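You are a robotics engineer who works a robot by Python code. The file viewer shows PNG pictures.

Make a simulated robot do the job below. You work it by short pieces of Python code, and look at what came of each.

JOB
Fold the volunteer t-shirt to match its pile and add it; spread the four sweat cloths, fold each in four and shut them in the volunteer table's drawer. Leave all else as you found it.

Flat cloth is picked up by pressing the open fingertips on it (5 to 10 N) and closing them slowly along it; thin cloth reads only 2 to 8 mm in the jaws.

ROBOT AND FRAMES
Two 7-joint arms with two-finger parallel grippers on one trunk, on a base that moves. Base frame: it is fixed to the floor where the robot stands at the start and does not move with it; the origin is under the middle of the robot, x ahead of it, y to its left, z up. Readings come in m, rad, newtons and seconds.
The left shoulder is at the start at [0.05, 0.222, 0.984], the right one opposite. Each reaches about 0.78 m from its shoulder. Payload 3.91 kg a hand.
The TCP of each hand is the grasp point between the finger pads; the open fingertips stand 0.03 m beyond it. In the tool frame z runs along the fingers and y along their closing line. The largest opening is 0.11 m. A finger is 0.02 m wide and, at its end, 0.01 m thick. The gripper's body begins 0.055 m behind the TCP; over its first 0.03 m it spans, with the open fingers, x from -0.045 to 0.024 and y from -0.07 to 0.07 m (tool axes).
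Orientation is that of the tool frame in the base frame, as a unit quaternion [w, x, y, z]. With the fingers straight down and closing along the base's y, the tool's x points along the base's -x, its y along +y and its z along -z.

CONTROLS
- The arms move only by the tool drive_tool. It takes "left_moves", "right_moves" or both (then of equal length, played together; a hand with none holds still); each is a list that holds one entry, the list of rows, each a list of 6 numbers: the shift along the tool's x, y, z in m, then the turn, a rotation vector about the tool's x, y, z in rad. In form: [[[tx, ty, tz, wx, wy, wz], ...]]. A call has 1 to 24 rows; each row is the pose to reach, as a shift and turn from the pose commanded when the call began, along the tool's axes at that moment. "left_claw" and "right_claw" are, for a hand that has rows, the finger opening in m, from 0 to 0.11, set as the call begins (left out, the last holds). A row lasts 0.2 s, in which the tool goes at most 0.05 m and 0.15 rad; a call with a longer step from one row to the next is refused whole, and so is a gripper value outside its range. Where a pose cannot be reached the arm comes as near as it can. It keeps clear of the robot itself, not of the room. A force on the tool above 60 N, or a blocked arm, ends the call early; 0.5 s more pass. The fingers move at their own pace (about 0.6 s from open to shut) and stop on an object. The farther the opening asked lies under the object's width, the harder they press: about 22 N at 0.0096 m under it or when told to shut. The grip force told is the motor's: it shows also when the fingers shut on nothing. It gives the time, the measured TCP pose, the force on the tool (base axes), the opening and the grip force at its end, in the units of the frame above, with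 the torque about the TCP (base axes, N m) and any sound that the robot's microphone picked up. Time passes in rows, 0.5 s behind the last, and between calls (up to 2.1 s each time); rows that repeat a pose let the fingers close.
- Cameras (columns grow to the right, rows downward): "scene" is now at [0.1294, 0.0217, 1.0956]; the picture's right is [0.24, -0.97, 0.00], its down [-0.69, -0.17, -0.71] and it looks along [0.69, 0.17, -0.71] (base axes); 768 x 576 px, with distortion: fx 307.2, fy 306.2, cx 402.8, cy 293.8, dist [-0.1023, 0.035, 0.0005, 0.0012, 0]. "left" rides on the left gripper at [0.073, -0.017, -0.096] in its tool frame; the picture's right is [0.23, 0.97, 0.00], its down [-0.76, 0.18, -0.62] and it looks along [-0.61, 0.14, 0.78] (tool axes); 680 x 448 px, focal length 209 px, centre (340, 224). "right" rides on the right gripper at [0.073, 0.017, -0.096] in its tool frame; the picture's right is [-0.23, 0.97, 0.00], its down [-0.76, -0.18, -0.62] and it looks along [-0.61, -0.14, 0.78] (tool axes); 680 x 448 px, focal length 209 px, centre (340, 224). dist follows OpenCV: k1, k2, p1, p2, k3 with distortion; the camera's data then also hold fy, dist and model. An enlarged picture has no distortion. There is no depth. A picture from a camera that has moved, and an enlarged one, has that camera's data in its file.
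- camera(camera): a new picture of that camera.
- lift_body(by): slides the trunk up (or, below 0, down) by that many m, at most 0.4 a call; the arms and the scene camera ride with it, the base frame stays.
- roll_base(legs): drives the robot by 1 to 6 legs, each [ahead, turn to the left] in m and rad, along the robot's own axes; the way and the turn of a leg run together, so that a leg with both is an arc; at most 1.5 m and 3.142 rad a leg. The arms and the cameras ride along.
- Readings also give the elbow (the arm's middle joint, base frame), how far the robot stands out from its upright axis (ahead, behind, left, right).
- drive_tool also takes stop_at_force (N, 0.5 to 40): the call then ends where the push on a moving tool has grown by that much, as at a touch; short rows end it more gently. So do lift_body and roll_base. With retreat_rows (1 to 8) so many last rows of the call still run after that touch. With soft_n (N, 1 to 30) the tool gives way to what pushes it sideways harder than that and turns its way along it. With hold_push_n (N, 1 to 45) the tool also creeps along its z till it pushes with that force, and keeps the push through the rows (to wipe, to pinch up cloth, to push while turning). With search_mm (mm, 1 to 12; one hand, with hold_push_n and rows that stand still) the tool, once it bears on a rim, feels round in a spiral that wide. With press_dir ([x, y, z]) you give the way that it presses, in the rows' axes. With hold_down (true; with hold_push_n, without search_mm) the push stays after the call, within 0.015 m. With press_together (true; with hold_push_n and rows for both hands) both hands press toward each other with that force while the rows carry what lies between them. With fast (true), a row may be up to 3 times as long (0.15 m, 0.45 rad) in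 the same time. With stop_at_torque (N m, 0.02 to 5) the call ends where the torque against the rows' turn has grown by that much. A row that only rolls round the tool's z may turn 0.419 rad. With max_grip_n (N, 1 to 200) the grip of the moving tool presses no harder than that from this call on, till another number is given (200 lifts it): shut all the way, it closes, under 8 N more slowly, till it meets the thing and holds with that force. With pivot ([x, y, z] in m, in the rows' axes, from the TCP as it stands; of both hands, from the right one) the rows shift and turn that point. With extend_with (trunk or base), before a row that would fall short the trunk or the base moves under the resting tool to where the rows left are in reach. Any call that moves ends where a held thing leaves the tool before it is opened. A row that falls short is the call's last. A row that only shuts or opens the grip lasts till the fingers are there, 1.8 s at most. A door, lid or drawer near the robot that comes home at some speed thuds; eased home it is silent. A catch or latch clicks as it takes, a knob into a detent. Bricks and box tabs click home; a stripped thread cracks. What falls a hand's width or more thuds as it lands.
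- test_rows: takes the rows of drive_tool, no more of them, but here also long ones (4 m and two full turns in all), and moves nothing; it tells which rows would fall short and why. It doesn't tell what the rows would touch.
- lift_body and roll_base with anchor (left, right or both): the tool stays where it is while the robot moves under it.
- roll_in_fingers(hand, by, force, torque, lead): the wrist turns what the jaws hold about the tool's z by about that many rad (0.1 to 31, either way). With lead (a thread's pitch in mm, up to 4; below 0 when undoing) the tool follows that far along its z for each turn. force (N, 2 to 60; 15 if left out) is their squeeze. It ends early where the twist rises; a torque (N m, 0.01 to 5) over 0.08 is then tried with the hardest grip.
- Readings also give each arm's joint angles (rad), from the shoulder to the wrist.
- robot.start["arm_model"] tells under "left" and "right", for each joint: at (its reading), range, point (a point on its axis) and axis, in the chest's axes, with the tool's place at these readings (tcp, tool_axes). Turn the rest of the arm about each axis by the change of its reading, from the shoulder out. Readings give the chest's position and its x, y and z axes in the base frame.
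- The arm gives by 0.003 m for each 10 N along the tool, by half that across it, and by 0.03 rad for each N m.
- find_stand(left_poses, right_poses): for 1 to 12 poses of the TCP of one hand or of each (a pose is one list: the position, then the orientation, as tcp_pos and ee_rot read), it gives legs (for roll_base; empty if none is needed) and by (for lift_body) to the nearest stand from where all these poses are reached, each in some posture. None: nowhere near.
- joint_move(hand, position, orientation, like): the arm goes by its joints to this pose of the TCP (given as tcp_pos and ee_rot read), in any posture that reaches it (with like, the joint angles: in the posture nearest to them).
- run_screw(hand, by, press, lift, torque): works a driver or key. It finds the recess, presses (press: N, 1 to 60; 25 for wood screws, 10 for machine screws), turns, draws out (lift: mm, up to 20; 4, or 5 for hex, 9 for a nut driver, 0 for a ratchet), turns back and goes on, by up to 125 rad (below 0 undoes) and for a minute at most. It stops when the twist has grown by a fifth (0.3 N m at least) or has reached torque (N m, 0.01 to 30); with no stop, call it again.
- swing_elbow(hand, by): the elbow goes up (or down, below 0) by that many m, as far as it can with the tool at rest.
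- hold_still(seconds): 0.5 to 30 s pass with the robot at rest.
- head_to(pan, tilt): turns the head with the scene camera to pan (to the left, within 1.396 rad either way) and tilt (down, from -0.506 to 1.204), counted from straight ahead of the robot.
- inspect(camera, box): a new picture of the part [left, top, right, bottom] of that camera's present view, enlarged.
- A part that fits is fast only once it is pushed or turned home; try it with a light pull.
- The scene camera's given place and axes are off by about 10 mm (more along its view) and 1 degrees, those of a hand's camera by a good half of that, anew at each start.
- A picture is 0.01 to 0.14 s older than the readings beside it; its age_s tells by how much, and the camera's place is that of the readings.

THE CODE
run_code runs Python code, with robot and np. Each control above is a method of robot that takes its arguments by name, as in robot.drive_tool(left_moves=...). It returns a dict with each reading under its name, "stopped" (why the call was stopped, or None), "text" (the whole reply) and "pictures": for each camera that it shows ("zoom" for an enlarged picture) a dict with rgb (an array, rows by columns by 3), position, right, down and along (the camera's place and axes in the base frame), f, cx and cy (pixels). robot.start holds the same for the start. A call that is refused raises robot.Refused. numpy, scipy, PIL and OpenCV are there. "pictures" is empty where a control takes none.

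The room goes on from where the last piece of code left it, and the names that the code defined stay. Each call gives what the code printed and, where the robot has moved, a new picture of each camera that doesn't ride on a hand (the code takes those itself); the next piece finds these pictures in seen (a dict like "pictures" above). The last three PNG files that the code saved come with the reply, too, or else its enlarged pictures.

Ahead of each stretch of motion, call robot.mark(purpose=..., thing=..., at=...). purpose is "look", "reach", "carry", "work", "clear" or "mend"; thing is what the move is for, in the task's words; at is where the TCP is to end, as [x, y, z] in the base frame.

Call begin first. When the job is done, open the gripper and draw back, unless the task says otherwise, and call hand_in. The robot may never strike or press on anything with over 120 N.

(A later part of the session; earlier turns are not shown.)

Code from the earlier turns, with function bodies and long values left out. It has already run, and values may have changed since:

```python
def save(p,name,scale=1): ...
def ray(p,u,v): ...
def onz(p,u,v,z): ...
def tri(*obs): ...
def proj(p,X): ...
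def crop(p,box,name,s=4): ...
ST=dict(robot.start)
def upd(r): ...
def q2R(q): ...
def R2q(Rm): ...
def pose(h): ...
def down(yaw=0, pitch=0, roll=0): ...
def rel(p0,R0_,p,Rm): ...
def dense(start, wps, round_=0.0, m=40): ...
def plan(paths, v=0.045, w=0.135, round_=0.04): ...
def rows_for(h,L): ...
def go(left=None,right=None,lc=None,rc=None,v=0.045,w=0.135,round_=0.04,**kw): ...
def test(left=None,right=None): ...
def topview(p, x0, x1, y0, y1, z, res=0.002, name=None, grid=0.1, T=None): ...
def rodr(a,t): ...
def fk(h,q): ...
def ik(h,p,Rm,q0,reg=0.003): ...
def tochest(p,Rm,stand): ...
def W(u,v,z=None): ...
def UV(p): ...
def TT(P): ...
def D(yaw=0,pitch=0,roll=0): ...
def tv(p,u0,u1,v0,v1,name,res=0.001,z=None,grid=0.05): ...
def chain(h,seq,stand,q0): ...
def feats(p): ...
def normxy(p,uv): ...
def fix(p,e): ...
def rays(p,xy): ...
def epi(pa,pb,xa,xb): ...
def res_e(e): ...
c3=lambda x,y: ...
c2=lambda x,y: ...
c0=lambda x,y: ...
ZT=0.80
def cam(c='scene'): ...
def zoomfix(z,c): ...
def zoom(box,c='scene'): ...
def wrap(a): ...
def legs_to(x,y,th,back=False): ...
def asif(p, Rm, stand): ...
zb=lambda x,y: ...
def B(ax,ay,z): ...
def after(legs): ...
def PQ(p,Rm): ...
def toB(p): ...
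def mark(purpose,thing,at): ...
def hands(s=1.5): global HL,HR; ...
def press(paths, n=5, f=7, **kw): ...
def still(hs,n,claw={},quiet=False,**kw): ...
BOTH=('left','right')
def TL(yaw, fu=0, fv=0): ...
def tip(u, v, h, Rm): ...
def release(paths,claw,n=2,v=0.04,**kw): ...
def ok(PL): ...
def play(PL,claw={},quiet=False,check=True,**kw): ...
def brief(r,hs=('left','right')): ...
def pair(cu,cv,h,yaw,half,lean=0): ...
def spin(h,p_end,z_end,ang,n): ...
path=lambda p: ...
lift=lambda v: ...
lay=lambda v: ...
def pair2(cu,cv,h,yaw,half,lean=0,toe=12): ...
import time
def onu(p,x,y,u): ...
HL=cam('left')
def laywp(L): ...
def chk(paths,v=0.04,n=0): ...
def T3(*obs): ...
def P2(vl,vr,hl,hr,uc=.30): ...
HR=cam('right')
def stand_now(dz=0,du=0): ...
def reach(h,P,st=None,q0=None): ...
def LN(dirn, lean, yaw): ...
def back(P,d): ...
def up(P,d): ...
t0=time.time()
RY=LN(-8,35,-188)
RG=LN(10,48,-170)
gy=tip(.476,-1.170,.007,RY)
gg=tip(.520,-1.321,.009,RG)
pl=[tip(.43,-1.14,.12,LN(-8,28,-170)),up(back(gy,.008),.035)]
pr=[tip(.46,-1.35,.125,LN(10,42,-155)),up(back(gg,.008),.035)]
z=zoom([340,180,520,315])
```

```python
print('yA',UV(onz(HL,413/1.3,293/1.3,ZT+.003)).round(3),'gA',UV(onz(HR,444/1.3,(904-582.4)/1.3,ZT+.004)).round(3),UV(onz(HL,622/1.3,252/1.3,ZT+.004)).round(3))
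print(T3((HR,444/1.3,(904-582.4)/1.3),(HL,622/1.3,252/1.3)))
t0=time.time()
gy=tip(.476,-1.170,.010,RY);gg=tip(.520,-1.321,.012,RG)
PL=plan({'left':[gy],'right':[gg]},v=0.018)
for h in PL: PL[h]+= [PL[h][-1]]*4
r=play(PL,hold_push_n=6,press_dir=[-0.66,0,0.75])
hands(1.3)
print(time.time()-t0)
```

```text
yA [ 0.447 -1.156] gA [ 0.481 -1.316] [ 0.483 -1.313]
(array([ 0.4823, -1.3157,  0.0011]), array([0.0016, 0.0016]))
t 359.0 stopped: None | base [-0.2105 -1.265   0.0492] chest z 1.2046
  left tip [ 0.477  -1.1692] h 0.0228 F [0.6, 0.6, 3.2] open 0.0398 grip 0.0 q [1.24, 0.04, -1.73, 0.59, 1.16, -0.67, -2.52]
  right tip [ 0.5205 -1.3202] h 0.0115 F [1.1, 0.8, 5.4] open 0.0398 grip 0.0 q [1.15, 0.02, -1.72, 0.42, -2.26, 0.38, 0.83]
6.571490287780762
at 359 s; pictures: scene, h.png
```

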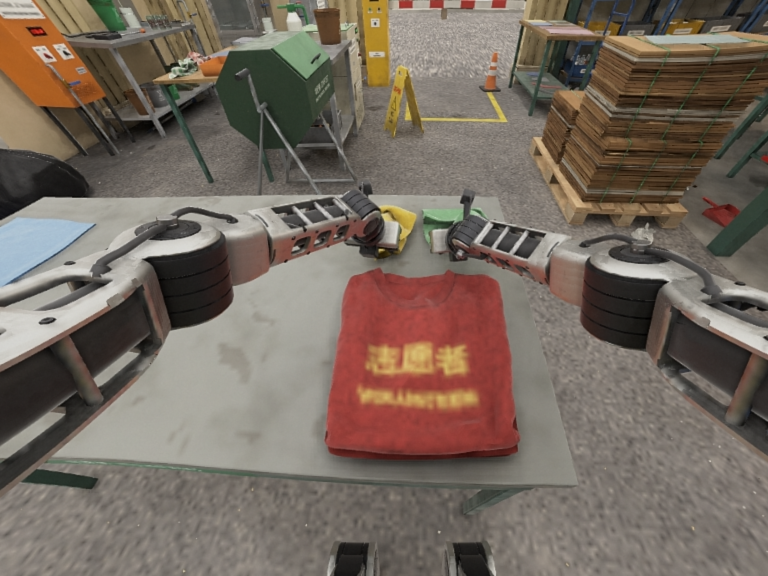

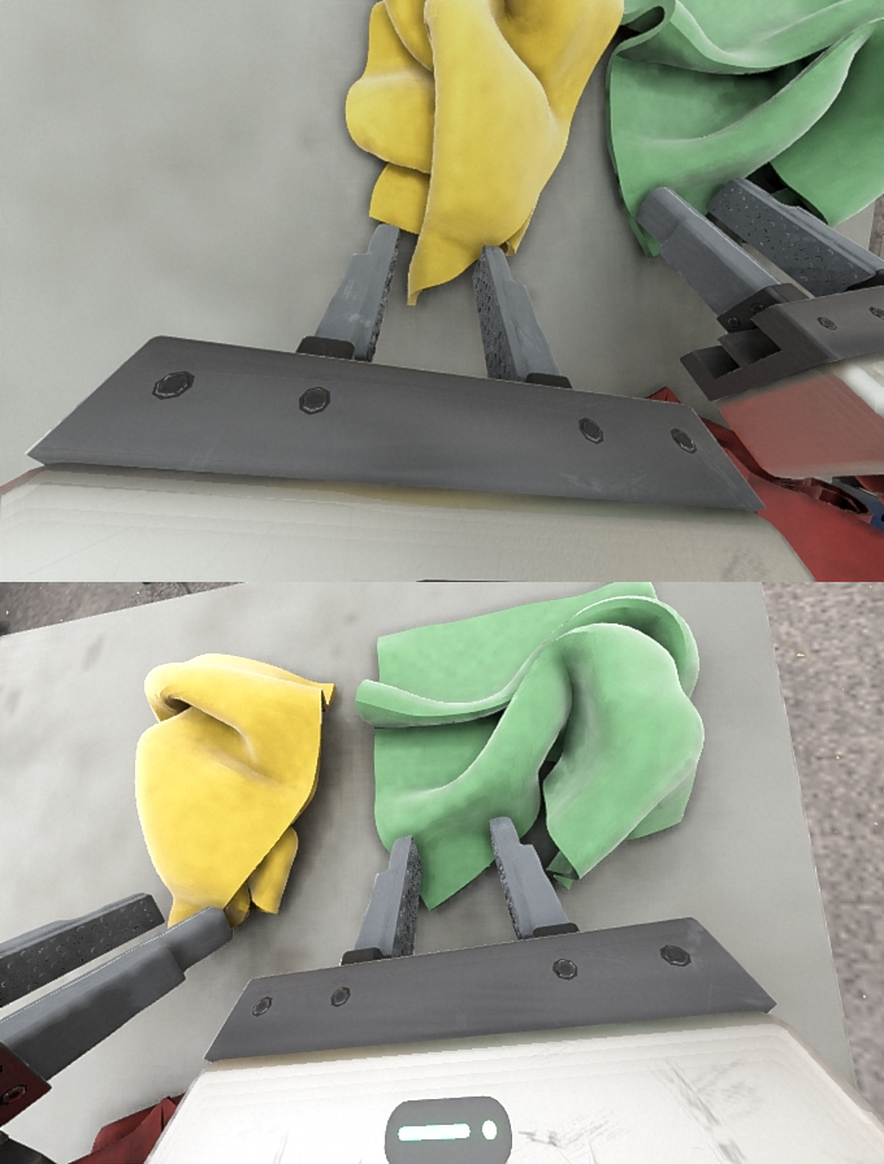

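```python
t0=time.time()
r=go(left=[tip(.474,-1.168,.010,RY)],v=0.015)
r=still(BOTH,2,{'left':0.0,'right':0.0},hold_push_n=6,press_dir=[-0.66,0,0.75])
hands(1.3)
print(time.time()-t0)
```

```text
t 360.2 stopped: None | base [-0.2105 -1.2651  0.0492] chest z 1.2046
  left tip [ 0.4743 -1.1681] h 0.0102 F [-0.5, -0.6, 3.6] open 0.0398 grip 0.0 q [1.22, 0.04, -1.73, 0.57, 1.14, -0.64, -2.52]
t 362.3 stopped: None | base [-0.2105 -1.2651  0.0492] chest z 1.2046
  left tip [ 0.4733 -1.1681] h 0.0081 F [0.3, -0.2, 5.8] open 0.0043 grip 22.3 q [1.22, 0.04, -1.73, 0.57, 1.14, -0.64, -2.52]
  right tip [ 0.5213 -1.3201] h 0.0114 F [-0.3, 0.3, 6.5] open 0.0035 grip 21.6 q [1.15, 0.0, -1.72, 0.39, -2.24, 0.37, 0.8]
36.521474838256836
at 362 s; pictures: scene, h.png
```

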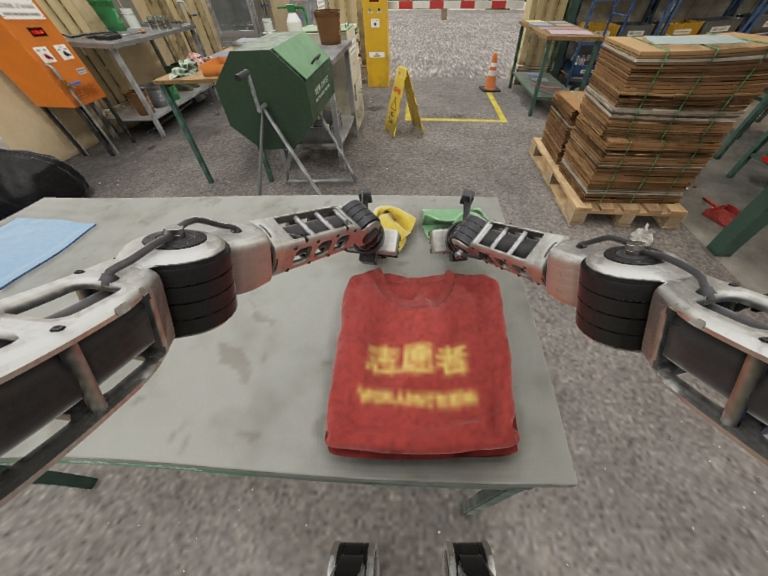

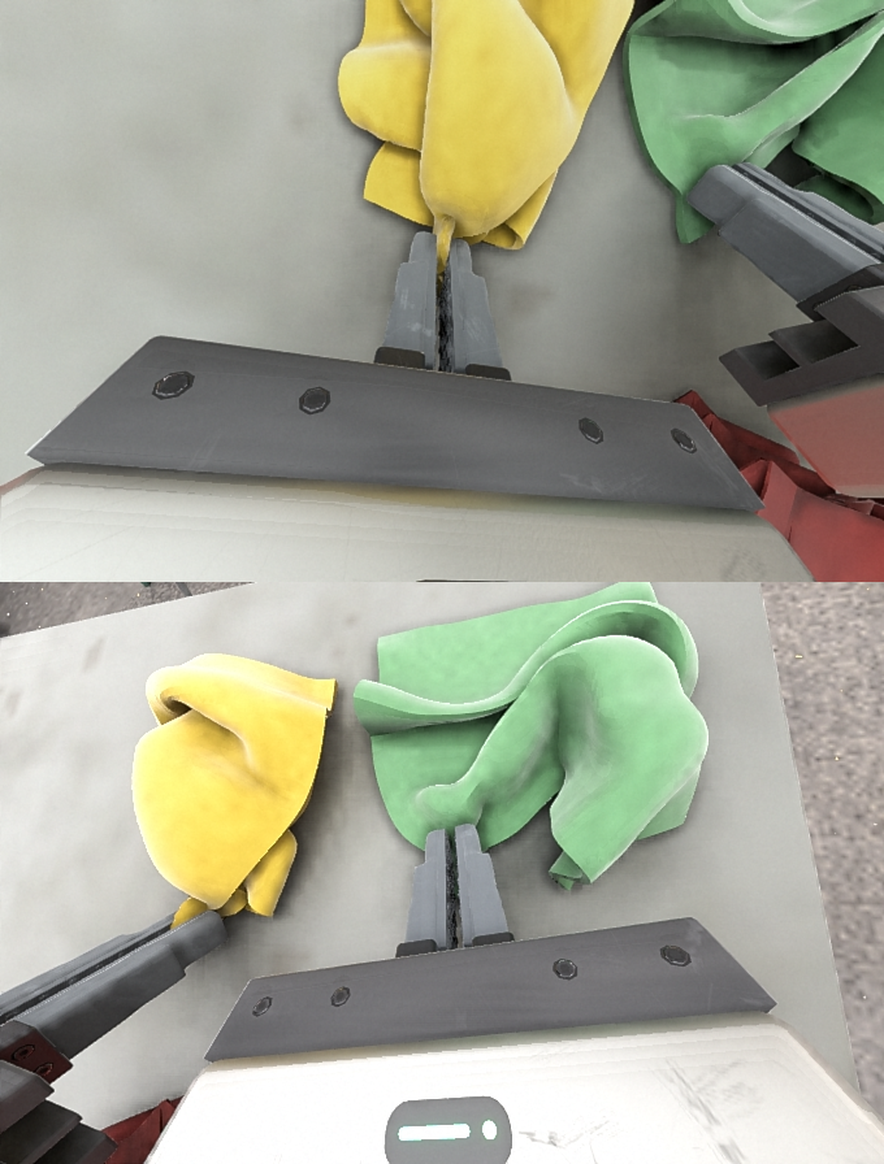

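```python
t0=time.time()
pl=[tip(.475,-1.16,.10,LN(-8,36,-188)),tip(.46,-1.10,.30,LN(-5,40,-175)),tip(.42,-1.07,.43,LN(0,42,-150)),tip(.33,-1.07,.45,LN(0,35,-120))]
pr=[tip(.52,-1.325,.10,LN(10,48,-170)),tip(.51,-1.34,.30,LN(10,50,-160)),tip(.47,-1.36,.43,LN(5,50,-145)),tip(.34,-1.38,.45,LN(0,35,-120))]
print(chk({'left':pl,'right':pr}))
mark('carry','sweat cloths (yellow and green)',pl[-1][0])
r=go(pl,pr,v=0.04)
hands(1)
print(time.time()-t0)
```

```text
ok 15
t 365.8 stopped: None | base [-0.2106 -1.265   0.0492] chest z 1.2051
  left tip [ 0.3327 -1.0683] h 0.4495 F [0.7, 0.6, 3.3] open 0.0039 grip 22.2 q [1.99, 0.66, -1.4, 1.58, 1.44, -1.61, -1.23]
  right tip [ 0.3432 -1.3797] h 0.4489 F [1.9, 0.6, 0.0] open 0.0035 grip 21.8 q [2.12, 0.57, -1.58, 1.57, -1.63, 1.56, -0.01]
27.140318632125854
at 367 s; pictures: scene, h.png
```

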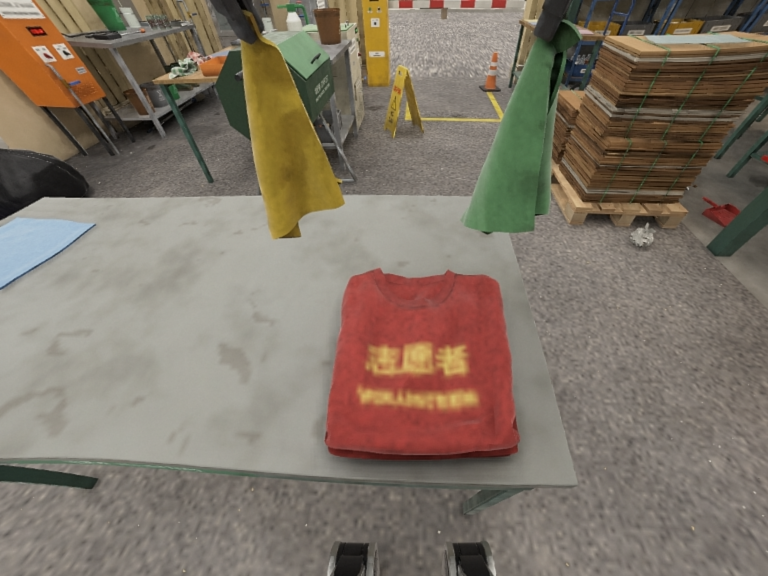

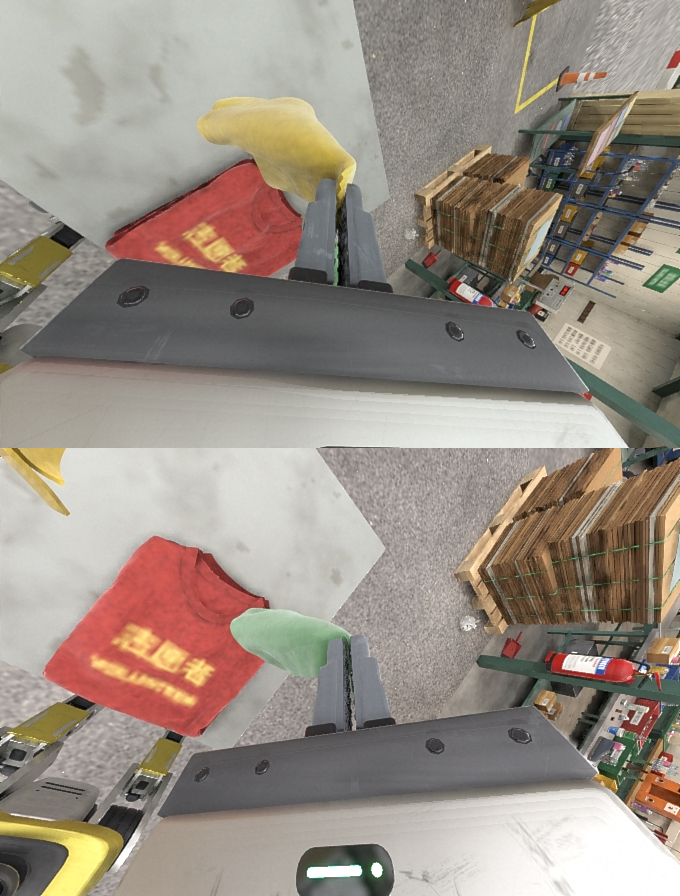

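```python
zy=zoom([170,0,420,250]);save(zy,'zy.png',1.3)
zg=zoom([400,0,650,250]);save(zg,'zg.png',1.3)
```

```text
at 371 s; pictures: zy.png, zg.png
```

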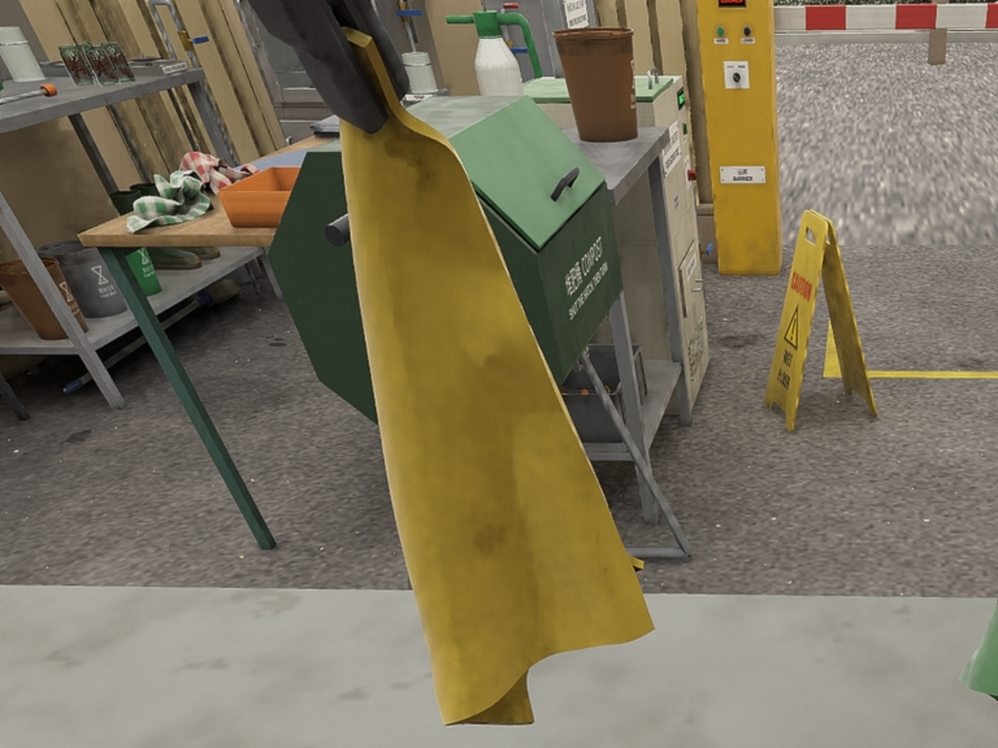

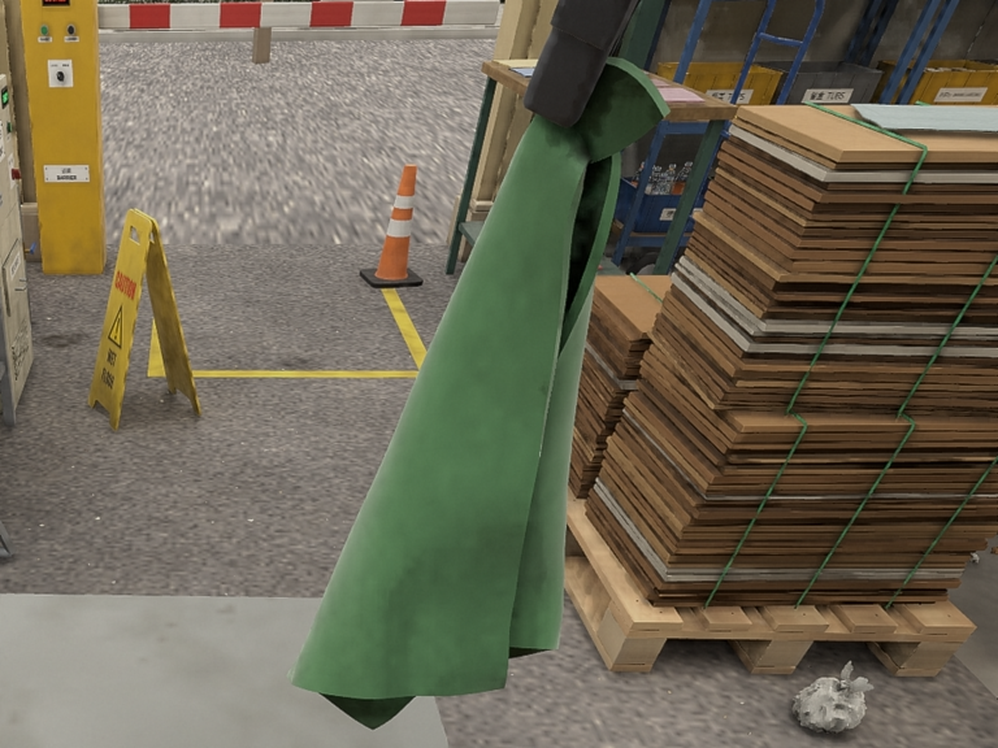

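```python
t0=time.time()
legs=[[-0.068,0],[0,float(np.pi/2-0.049)],[0.545,0],[0,float(-np.pi/2)],[0.062,0]]
print(after(legs))
mark('carry','sweat cloths (yellow and green)',W(0.32,-0.55,ZT+0.475))
r=upd(robot.roll_base(legs=legs));brief(r)
hands(1)
zy=zoom([170,0,420,250]);save(zy,'zy.png',1.3)
zg=zoom([400,0,650,250]);save(zg,'zg.png',1.3)
print(time.time()-t0)
```

```text
[-0.2166 -0.7233  0.0002]
t 383.5 stopped: None | base [-0.2062 -0.7292 -0.0118] chest z 1.2051
  left tip [ 0.3467 -0.5683] h 0.4485 F [0.2, 1.8, 3.2] open 0.0039 grip 22.3 q [1.98, 0.66, -1.39, 1.58, 1.44, -1.61, -1.23]
  right tip [ 0.3385 -0.8798] h 0.4479 F [0.8, 1.1, -0.4] open 0.0035 grip 21.7 q [2.12, 0.57, -1.58, 1.56, -1.63, 1.56, -0.01]
62.702906131744385
at 387 s; pictures: scene, h.png, zy.png, zg.png
```

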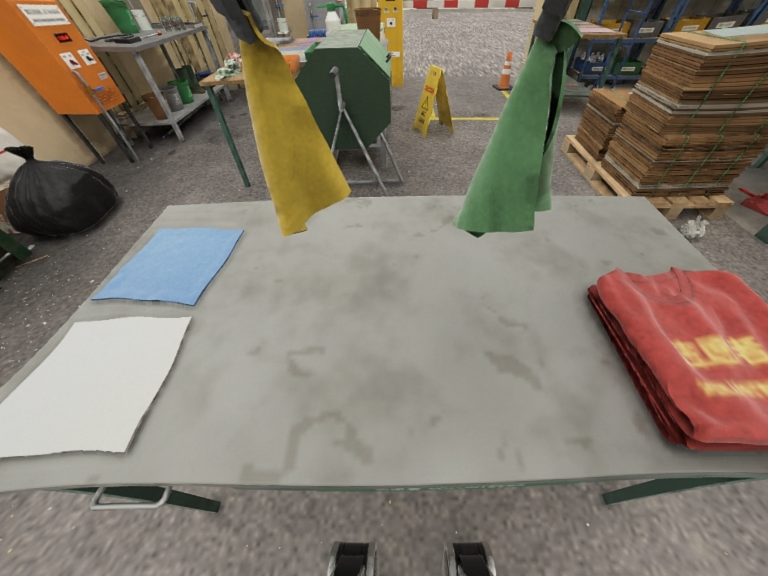

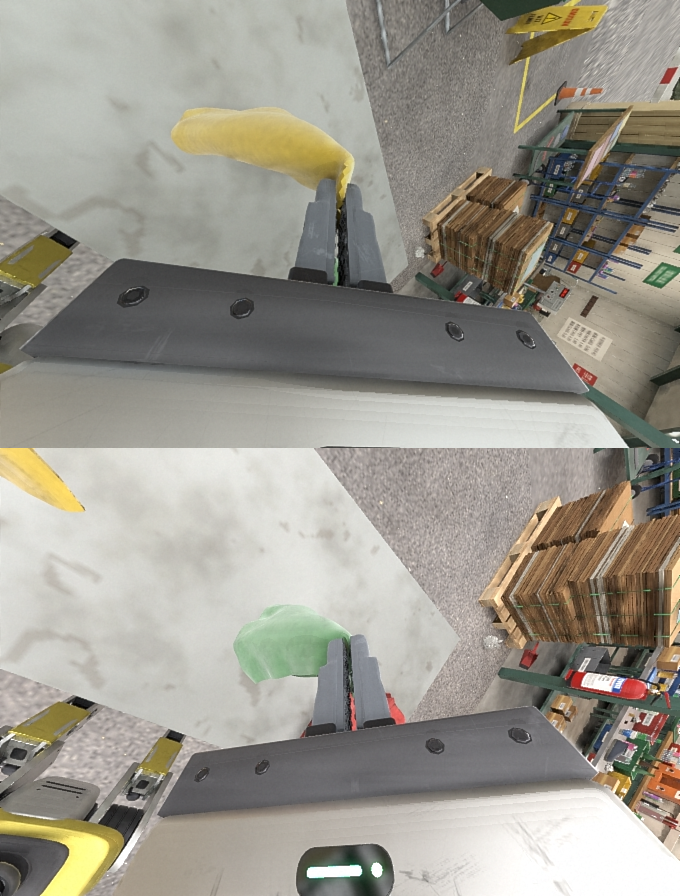

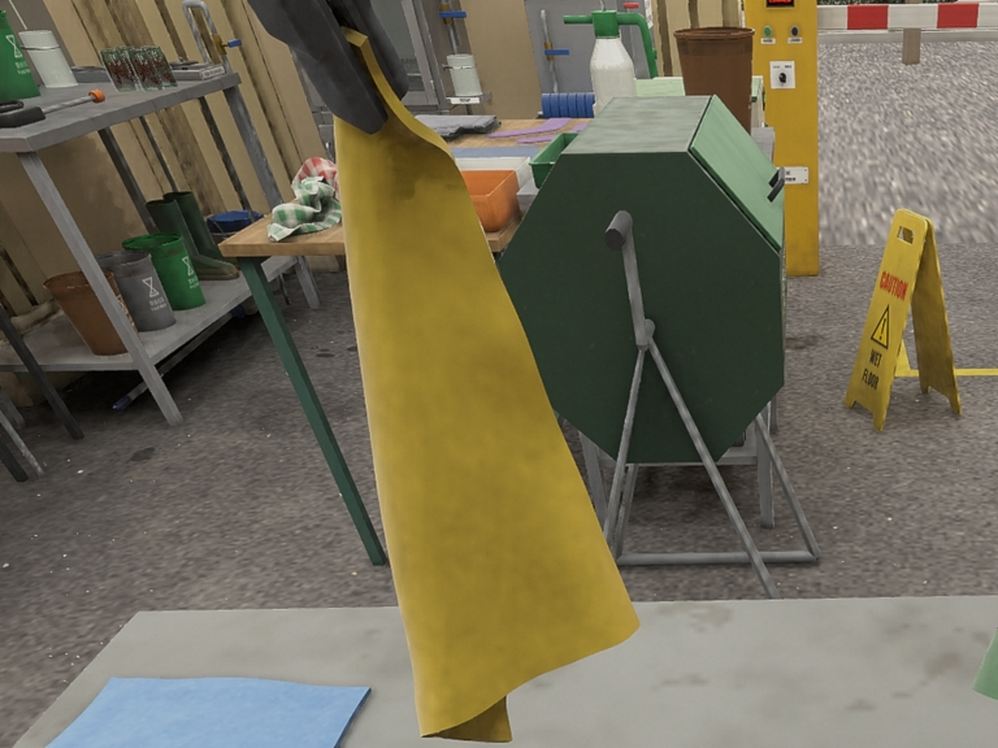

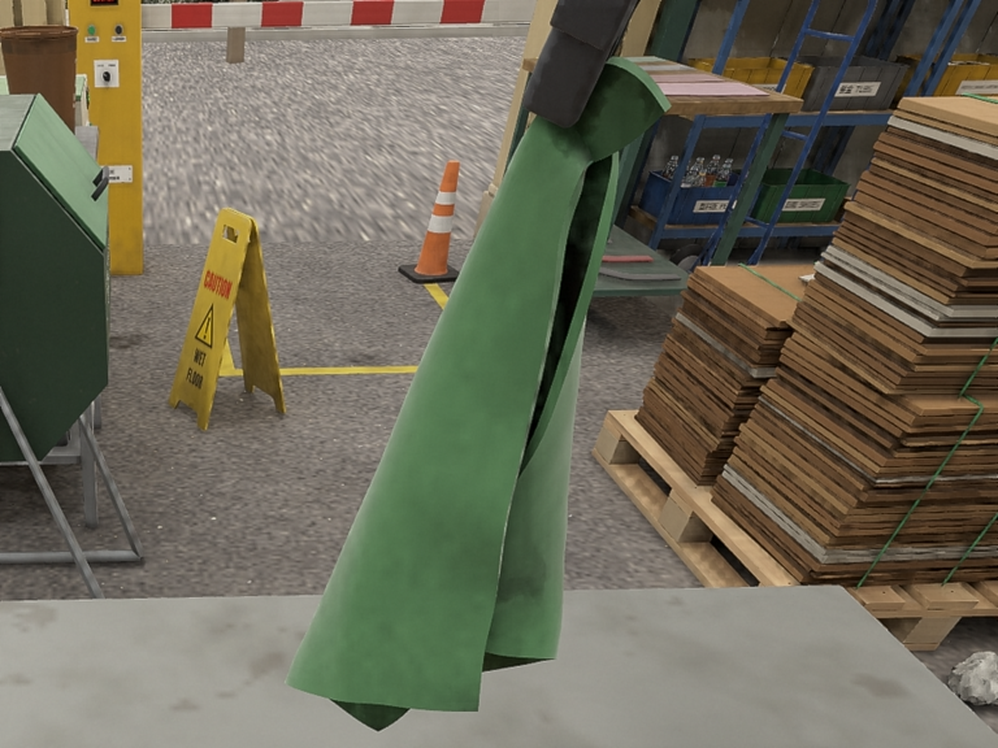

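```python
z=zoom([570,250,768,460]);save(z,'z.png',1.6)
p=cam('scene');tv(p,-0.05,0.5,-1.55,-1.0,'t.png',res=0.0007,z=ZT+0.05)
HR=cam('right');save(HR,'r.png',1.5)
```

```text
at 392 s; pictures: z.png, t.png, r.png
```

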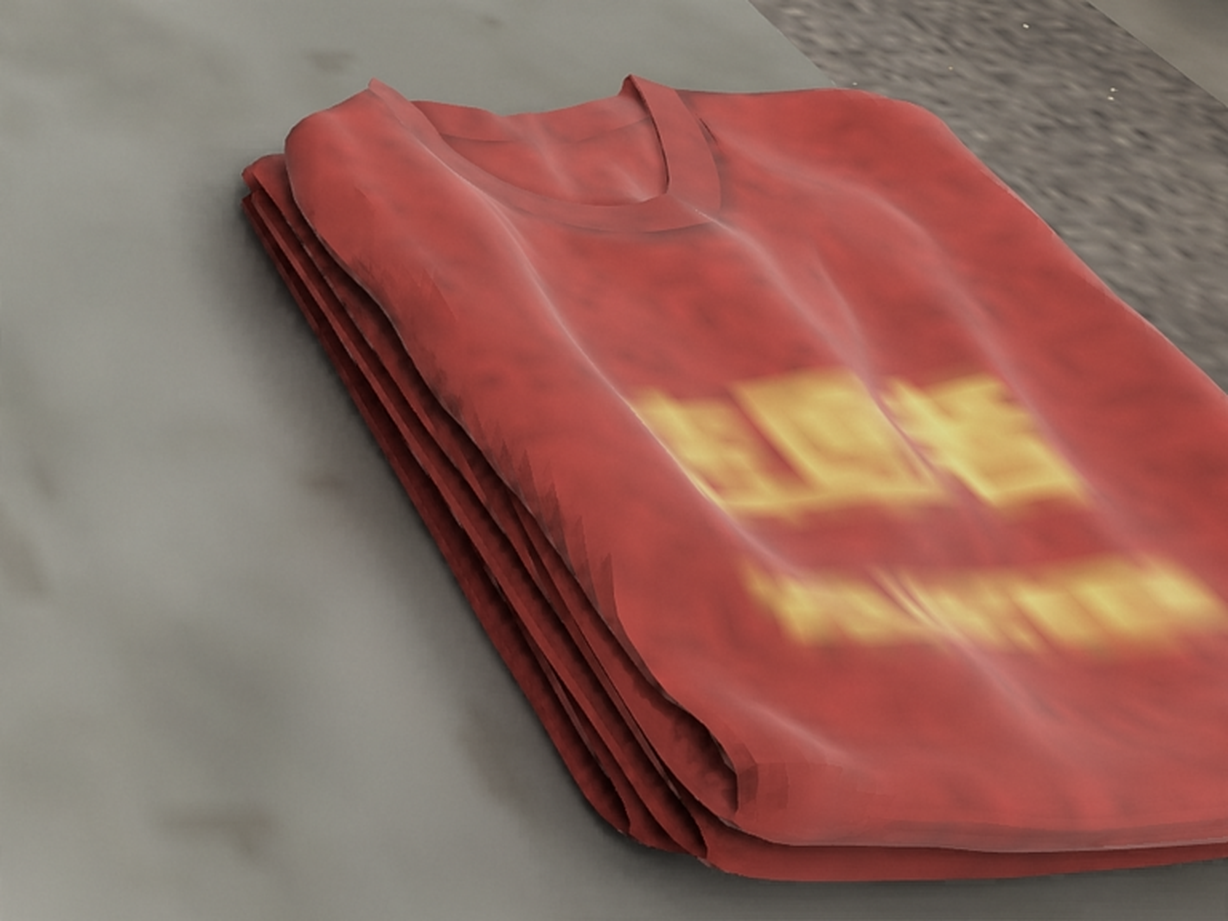

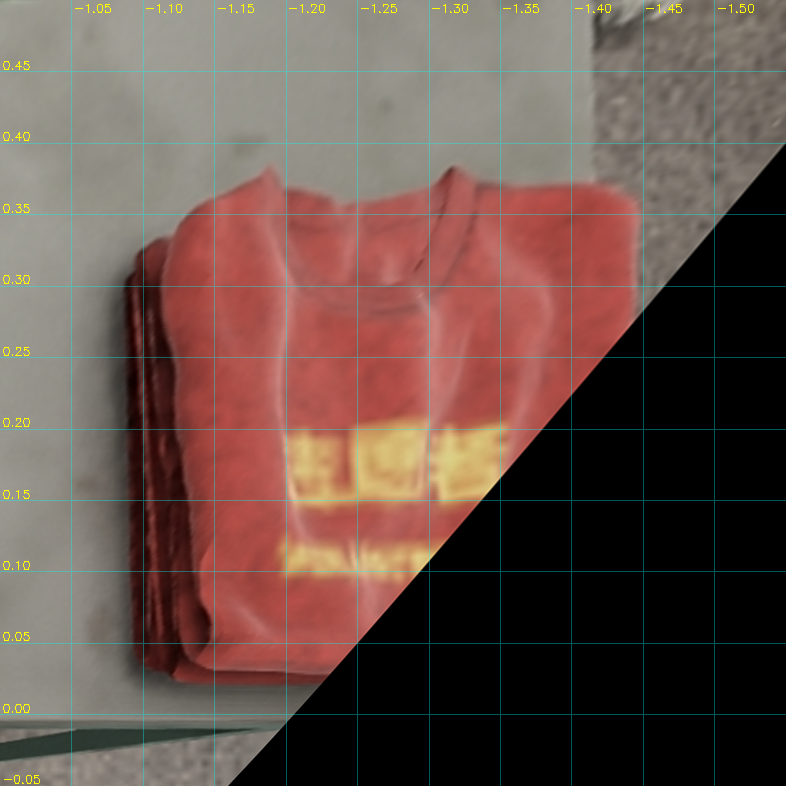

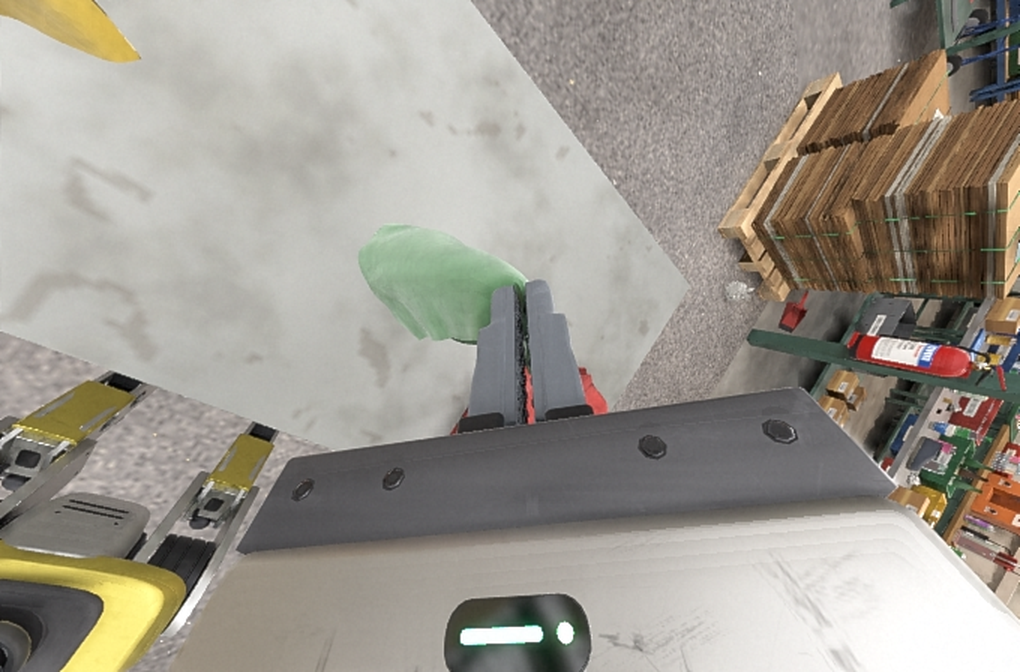

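```python
zl=zoom([150,70,380,220],'left');save(zl,'zl.png',1.3)
zr=zoom([0,0,400,263],'right');save(zr,'zr.png',1.5)
zy=zoom([230,110,400,250]);save(zy,'zy.png',1.2)
```

```text
at 396 s; pictures: zl.png, zr.png, zy.png
```

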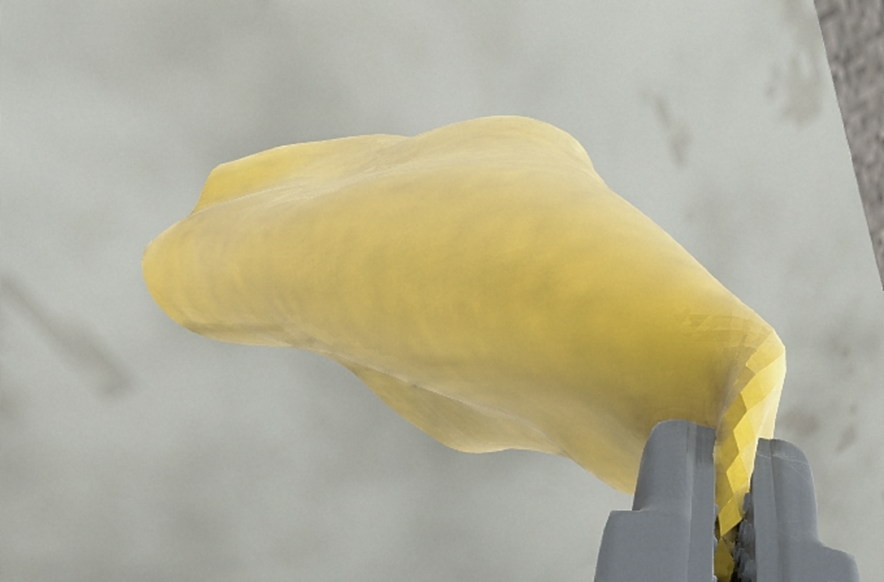

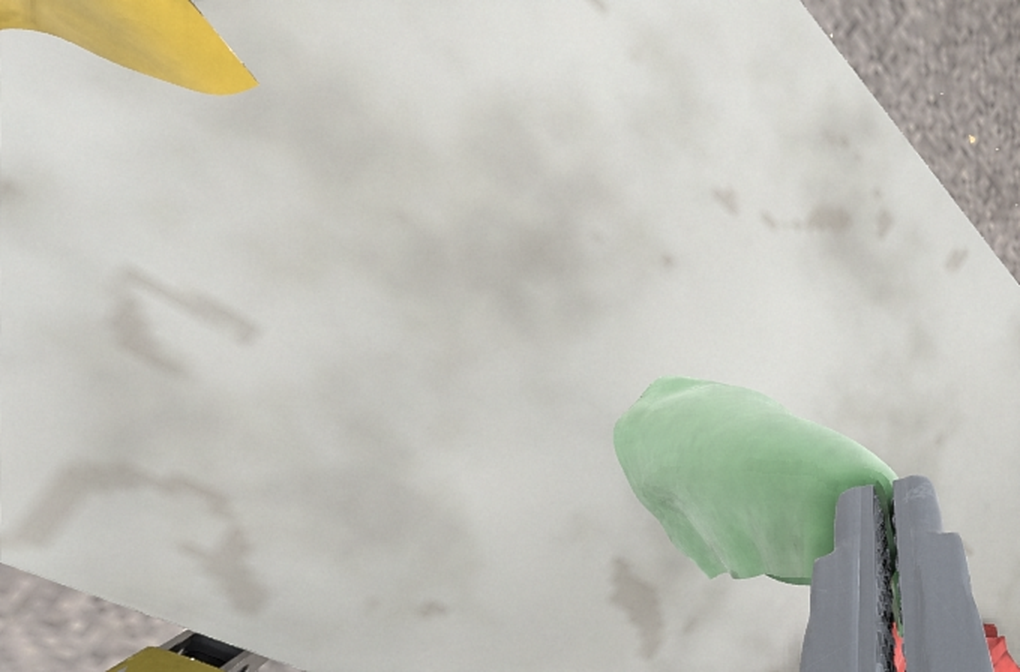

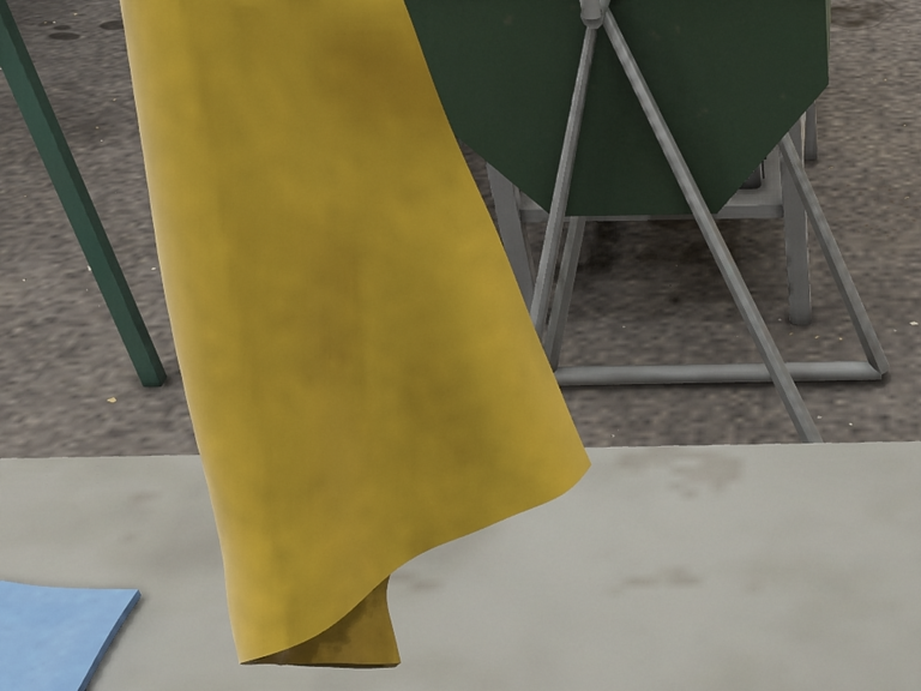

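```python
print('near corner',T3((zy,590/1.2,463/1.2),(zr,259/1.5,85/1.5)))
print('spine bottom',T3((zy,241/1.2,662/1.2),(zl,143/1.3,265/1.3)))
print('bottom corner',T3((zy,400/1.2,663/1.2),(zl,215/1.3,167/1.3)))
print('near wing bulge',T3((zy,560/1.2,495/1.2),(zl,470/1.3,452/1.3)))
for h in(.2,.25,.3): print(h,UV(onz(zl,540/1.3,120/1.3,ZT+h)).round(3))
```

```text
near corner (array([ 0.3544, -0.6331,  0.231 ]), array([0.0021, 0.0021]))
spine bottom (array([ 0.2828, -0.5187,  0.2051]), array([0.005, 0.005]))
bottom corner (array([ 0.3337, -0.5234,  0.1534]), array([0.0267, 0.0267]))
near wing bulge (array([ 0.3364, -0.6224,  0.2308]), array([0.0012, 0.0012]))
0.2 [ 0.438 -0.531]
0.25 [ 0.418 -0.526]
0.3 [ 0.399 -0.521]
at 396 s; pictures: none, as the robot has not moved
```

```python
t0=time.time()
RYL=TL(-78,14,0)
mark('work','sweat cloth (yellow)',tip(.06,-.40,.02,RYL)[0])
r=go(left=[tip(.315,-.66,.385,RYL)],v=0.025,w=0.09)
zl=cam('left');zr=cam('right');hands(1)
zy=zoom([230,60,470,300]);save(zy,'zy.png',1.2)
print(time.time()-t0)
```

```text
t 399.6 stopped: None | base [-0.2058 -0.7292 -0.0118] chest z 1.2052
  left tip [ 0.3146 -0.66  ] h 0.3857 F [-0.1, 1.6, 3.4] open 0.0039 grip 22.0 q [1.91, 0.34, -1.42, 1.34, 1.61, -1.78, -0.34]
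25.997459650039673
at 403 s; pictures: scene, h.png, zy.png
```

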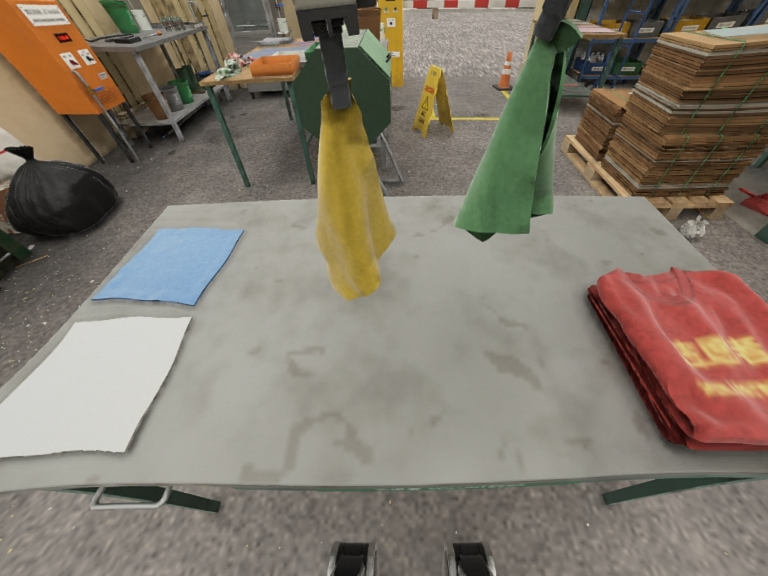

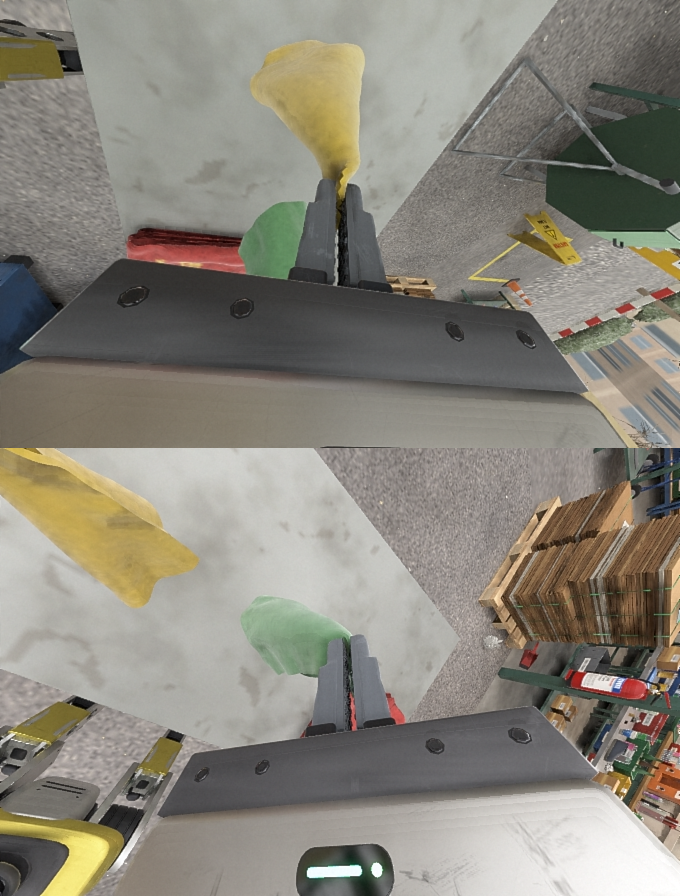

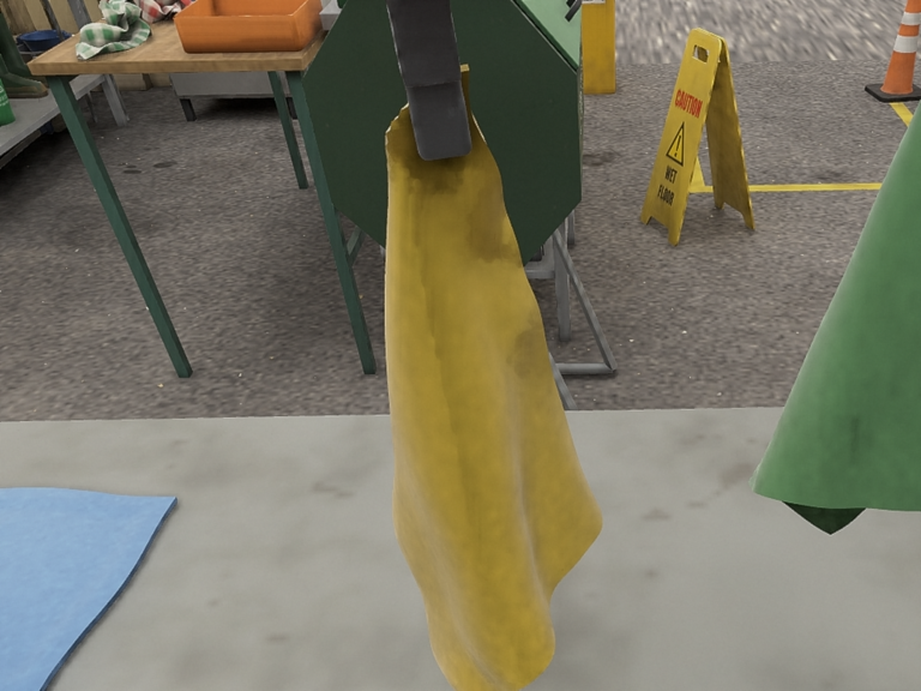

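```python
for h in(.12,.15,.18):
    a=UV(onz(HL,252,82,ZT+h));b=UV(onz(HL,363,50,ZT+h));d=b-a
    print(h,a.round(3),b.round(3),'normal az',np.degrees(np.arctan2(d[1],d[0]))+90)
p=cam('scene')
print('near lobe',T3((p,374,293),(HR,139,606-448)),T3((p,374,293),(HL,252,85)))
print('near corner',T3((p,395,233),(HR,198,563-448)))
print('far lobe',T3((p,317,235),(HL,364,52)))
```

```text
0.12 [ 0.24  -0.672] [ 0.375 -0.57 ] normal az 127.07459655035805
0.15 [ 0.241 -0.665] [ 0.365 -0.572] normal az 127.07459655035802
0.18 [ 0.242 -0.659] [ 0.356 -0.574] normal az 127.07459655035805
near lobe (array([ 0.2436, -0.6889,  0.1367]), array([0.0043, 0.0043])) (array([ 0.2436, -0.6785,  0.1347]), array([0.0066, 0.0066]))
near corner (array([ 0.3512, -0.7222,  0.1681]), array([0.0046, 0.0046]))
far lobe (array([ 0.3665, -0.5759,  0.1566]), array([0.0027, 0.0027]))
at 403 s; pictures: none, as the robot has not moved
```

```python
t0=time.time()
pl=[tip(.335,-.675,.345,TL(-76,14)),tip(.30,-.64,.305,TL(-75,13)),tip(.18,-.52,.145,TL(-75,9)),tip(.088,-.43,.04,TL(-75,5)),tip(.06,-.403,.018,TL(-75,4))]
r=go(left=pl,v=0.03,round_=0.02)
hands(1)
p=cam('scene');tv(p,-0.05,0.6,-1.0,-0.1,'t.png')
print(time.time()-t0)
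```

```text
t 407.3 stopped: None | base [-0.2058 -0.7291 -0.0138] chest z 1.2051
  left tip [ 0.0624 -0.4035] h 0.0162 F [0.6, 1.2, 2.6] open 0.0039 grip 22.1 q [1.14, 1.5, -1.86, 2.27, 0.96, -1.02, -0.35]
23.117785692214966
at 407 s; pictures: scene, h.png, t.png
```

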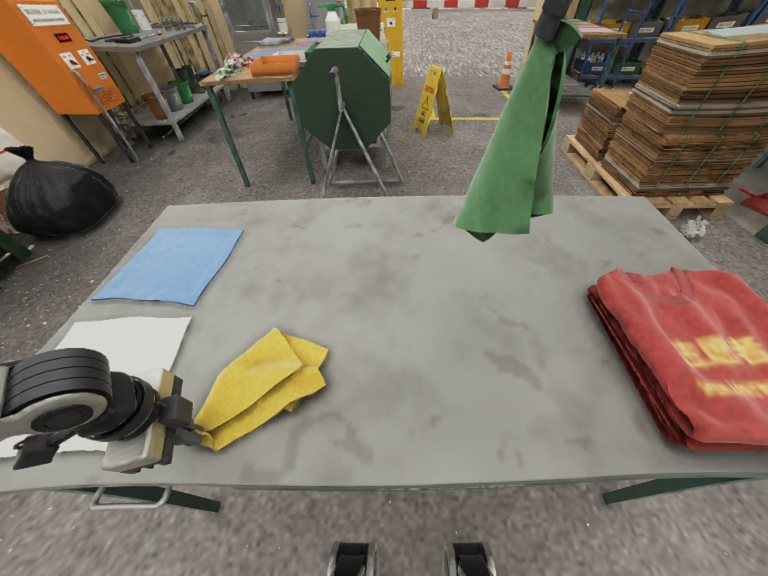

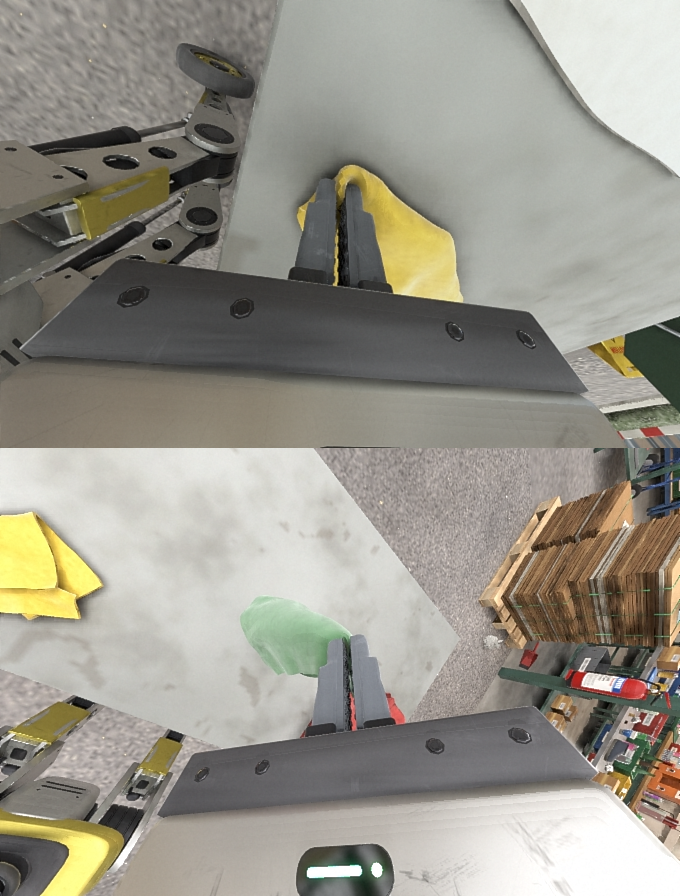

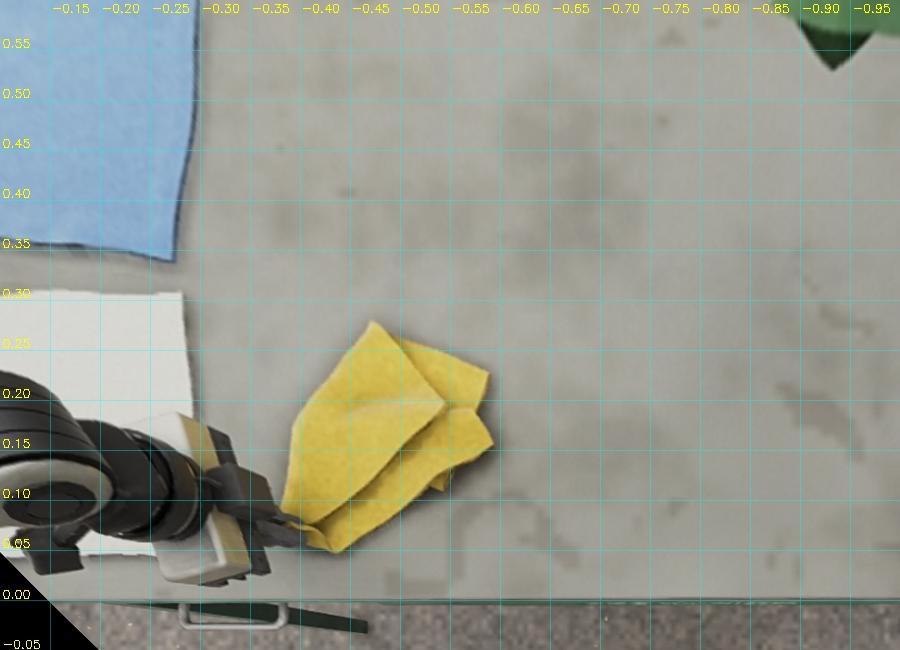

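```python
zy=zoom([180,315,345,455]);save(zy,'zy.png',1.5)
zr=zoom([0,50,180,180],'right');save(zr,'zr.png',1.3)
```

```text
at 407 s; pictures: zy.png, zr.png
```

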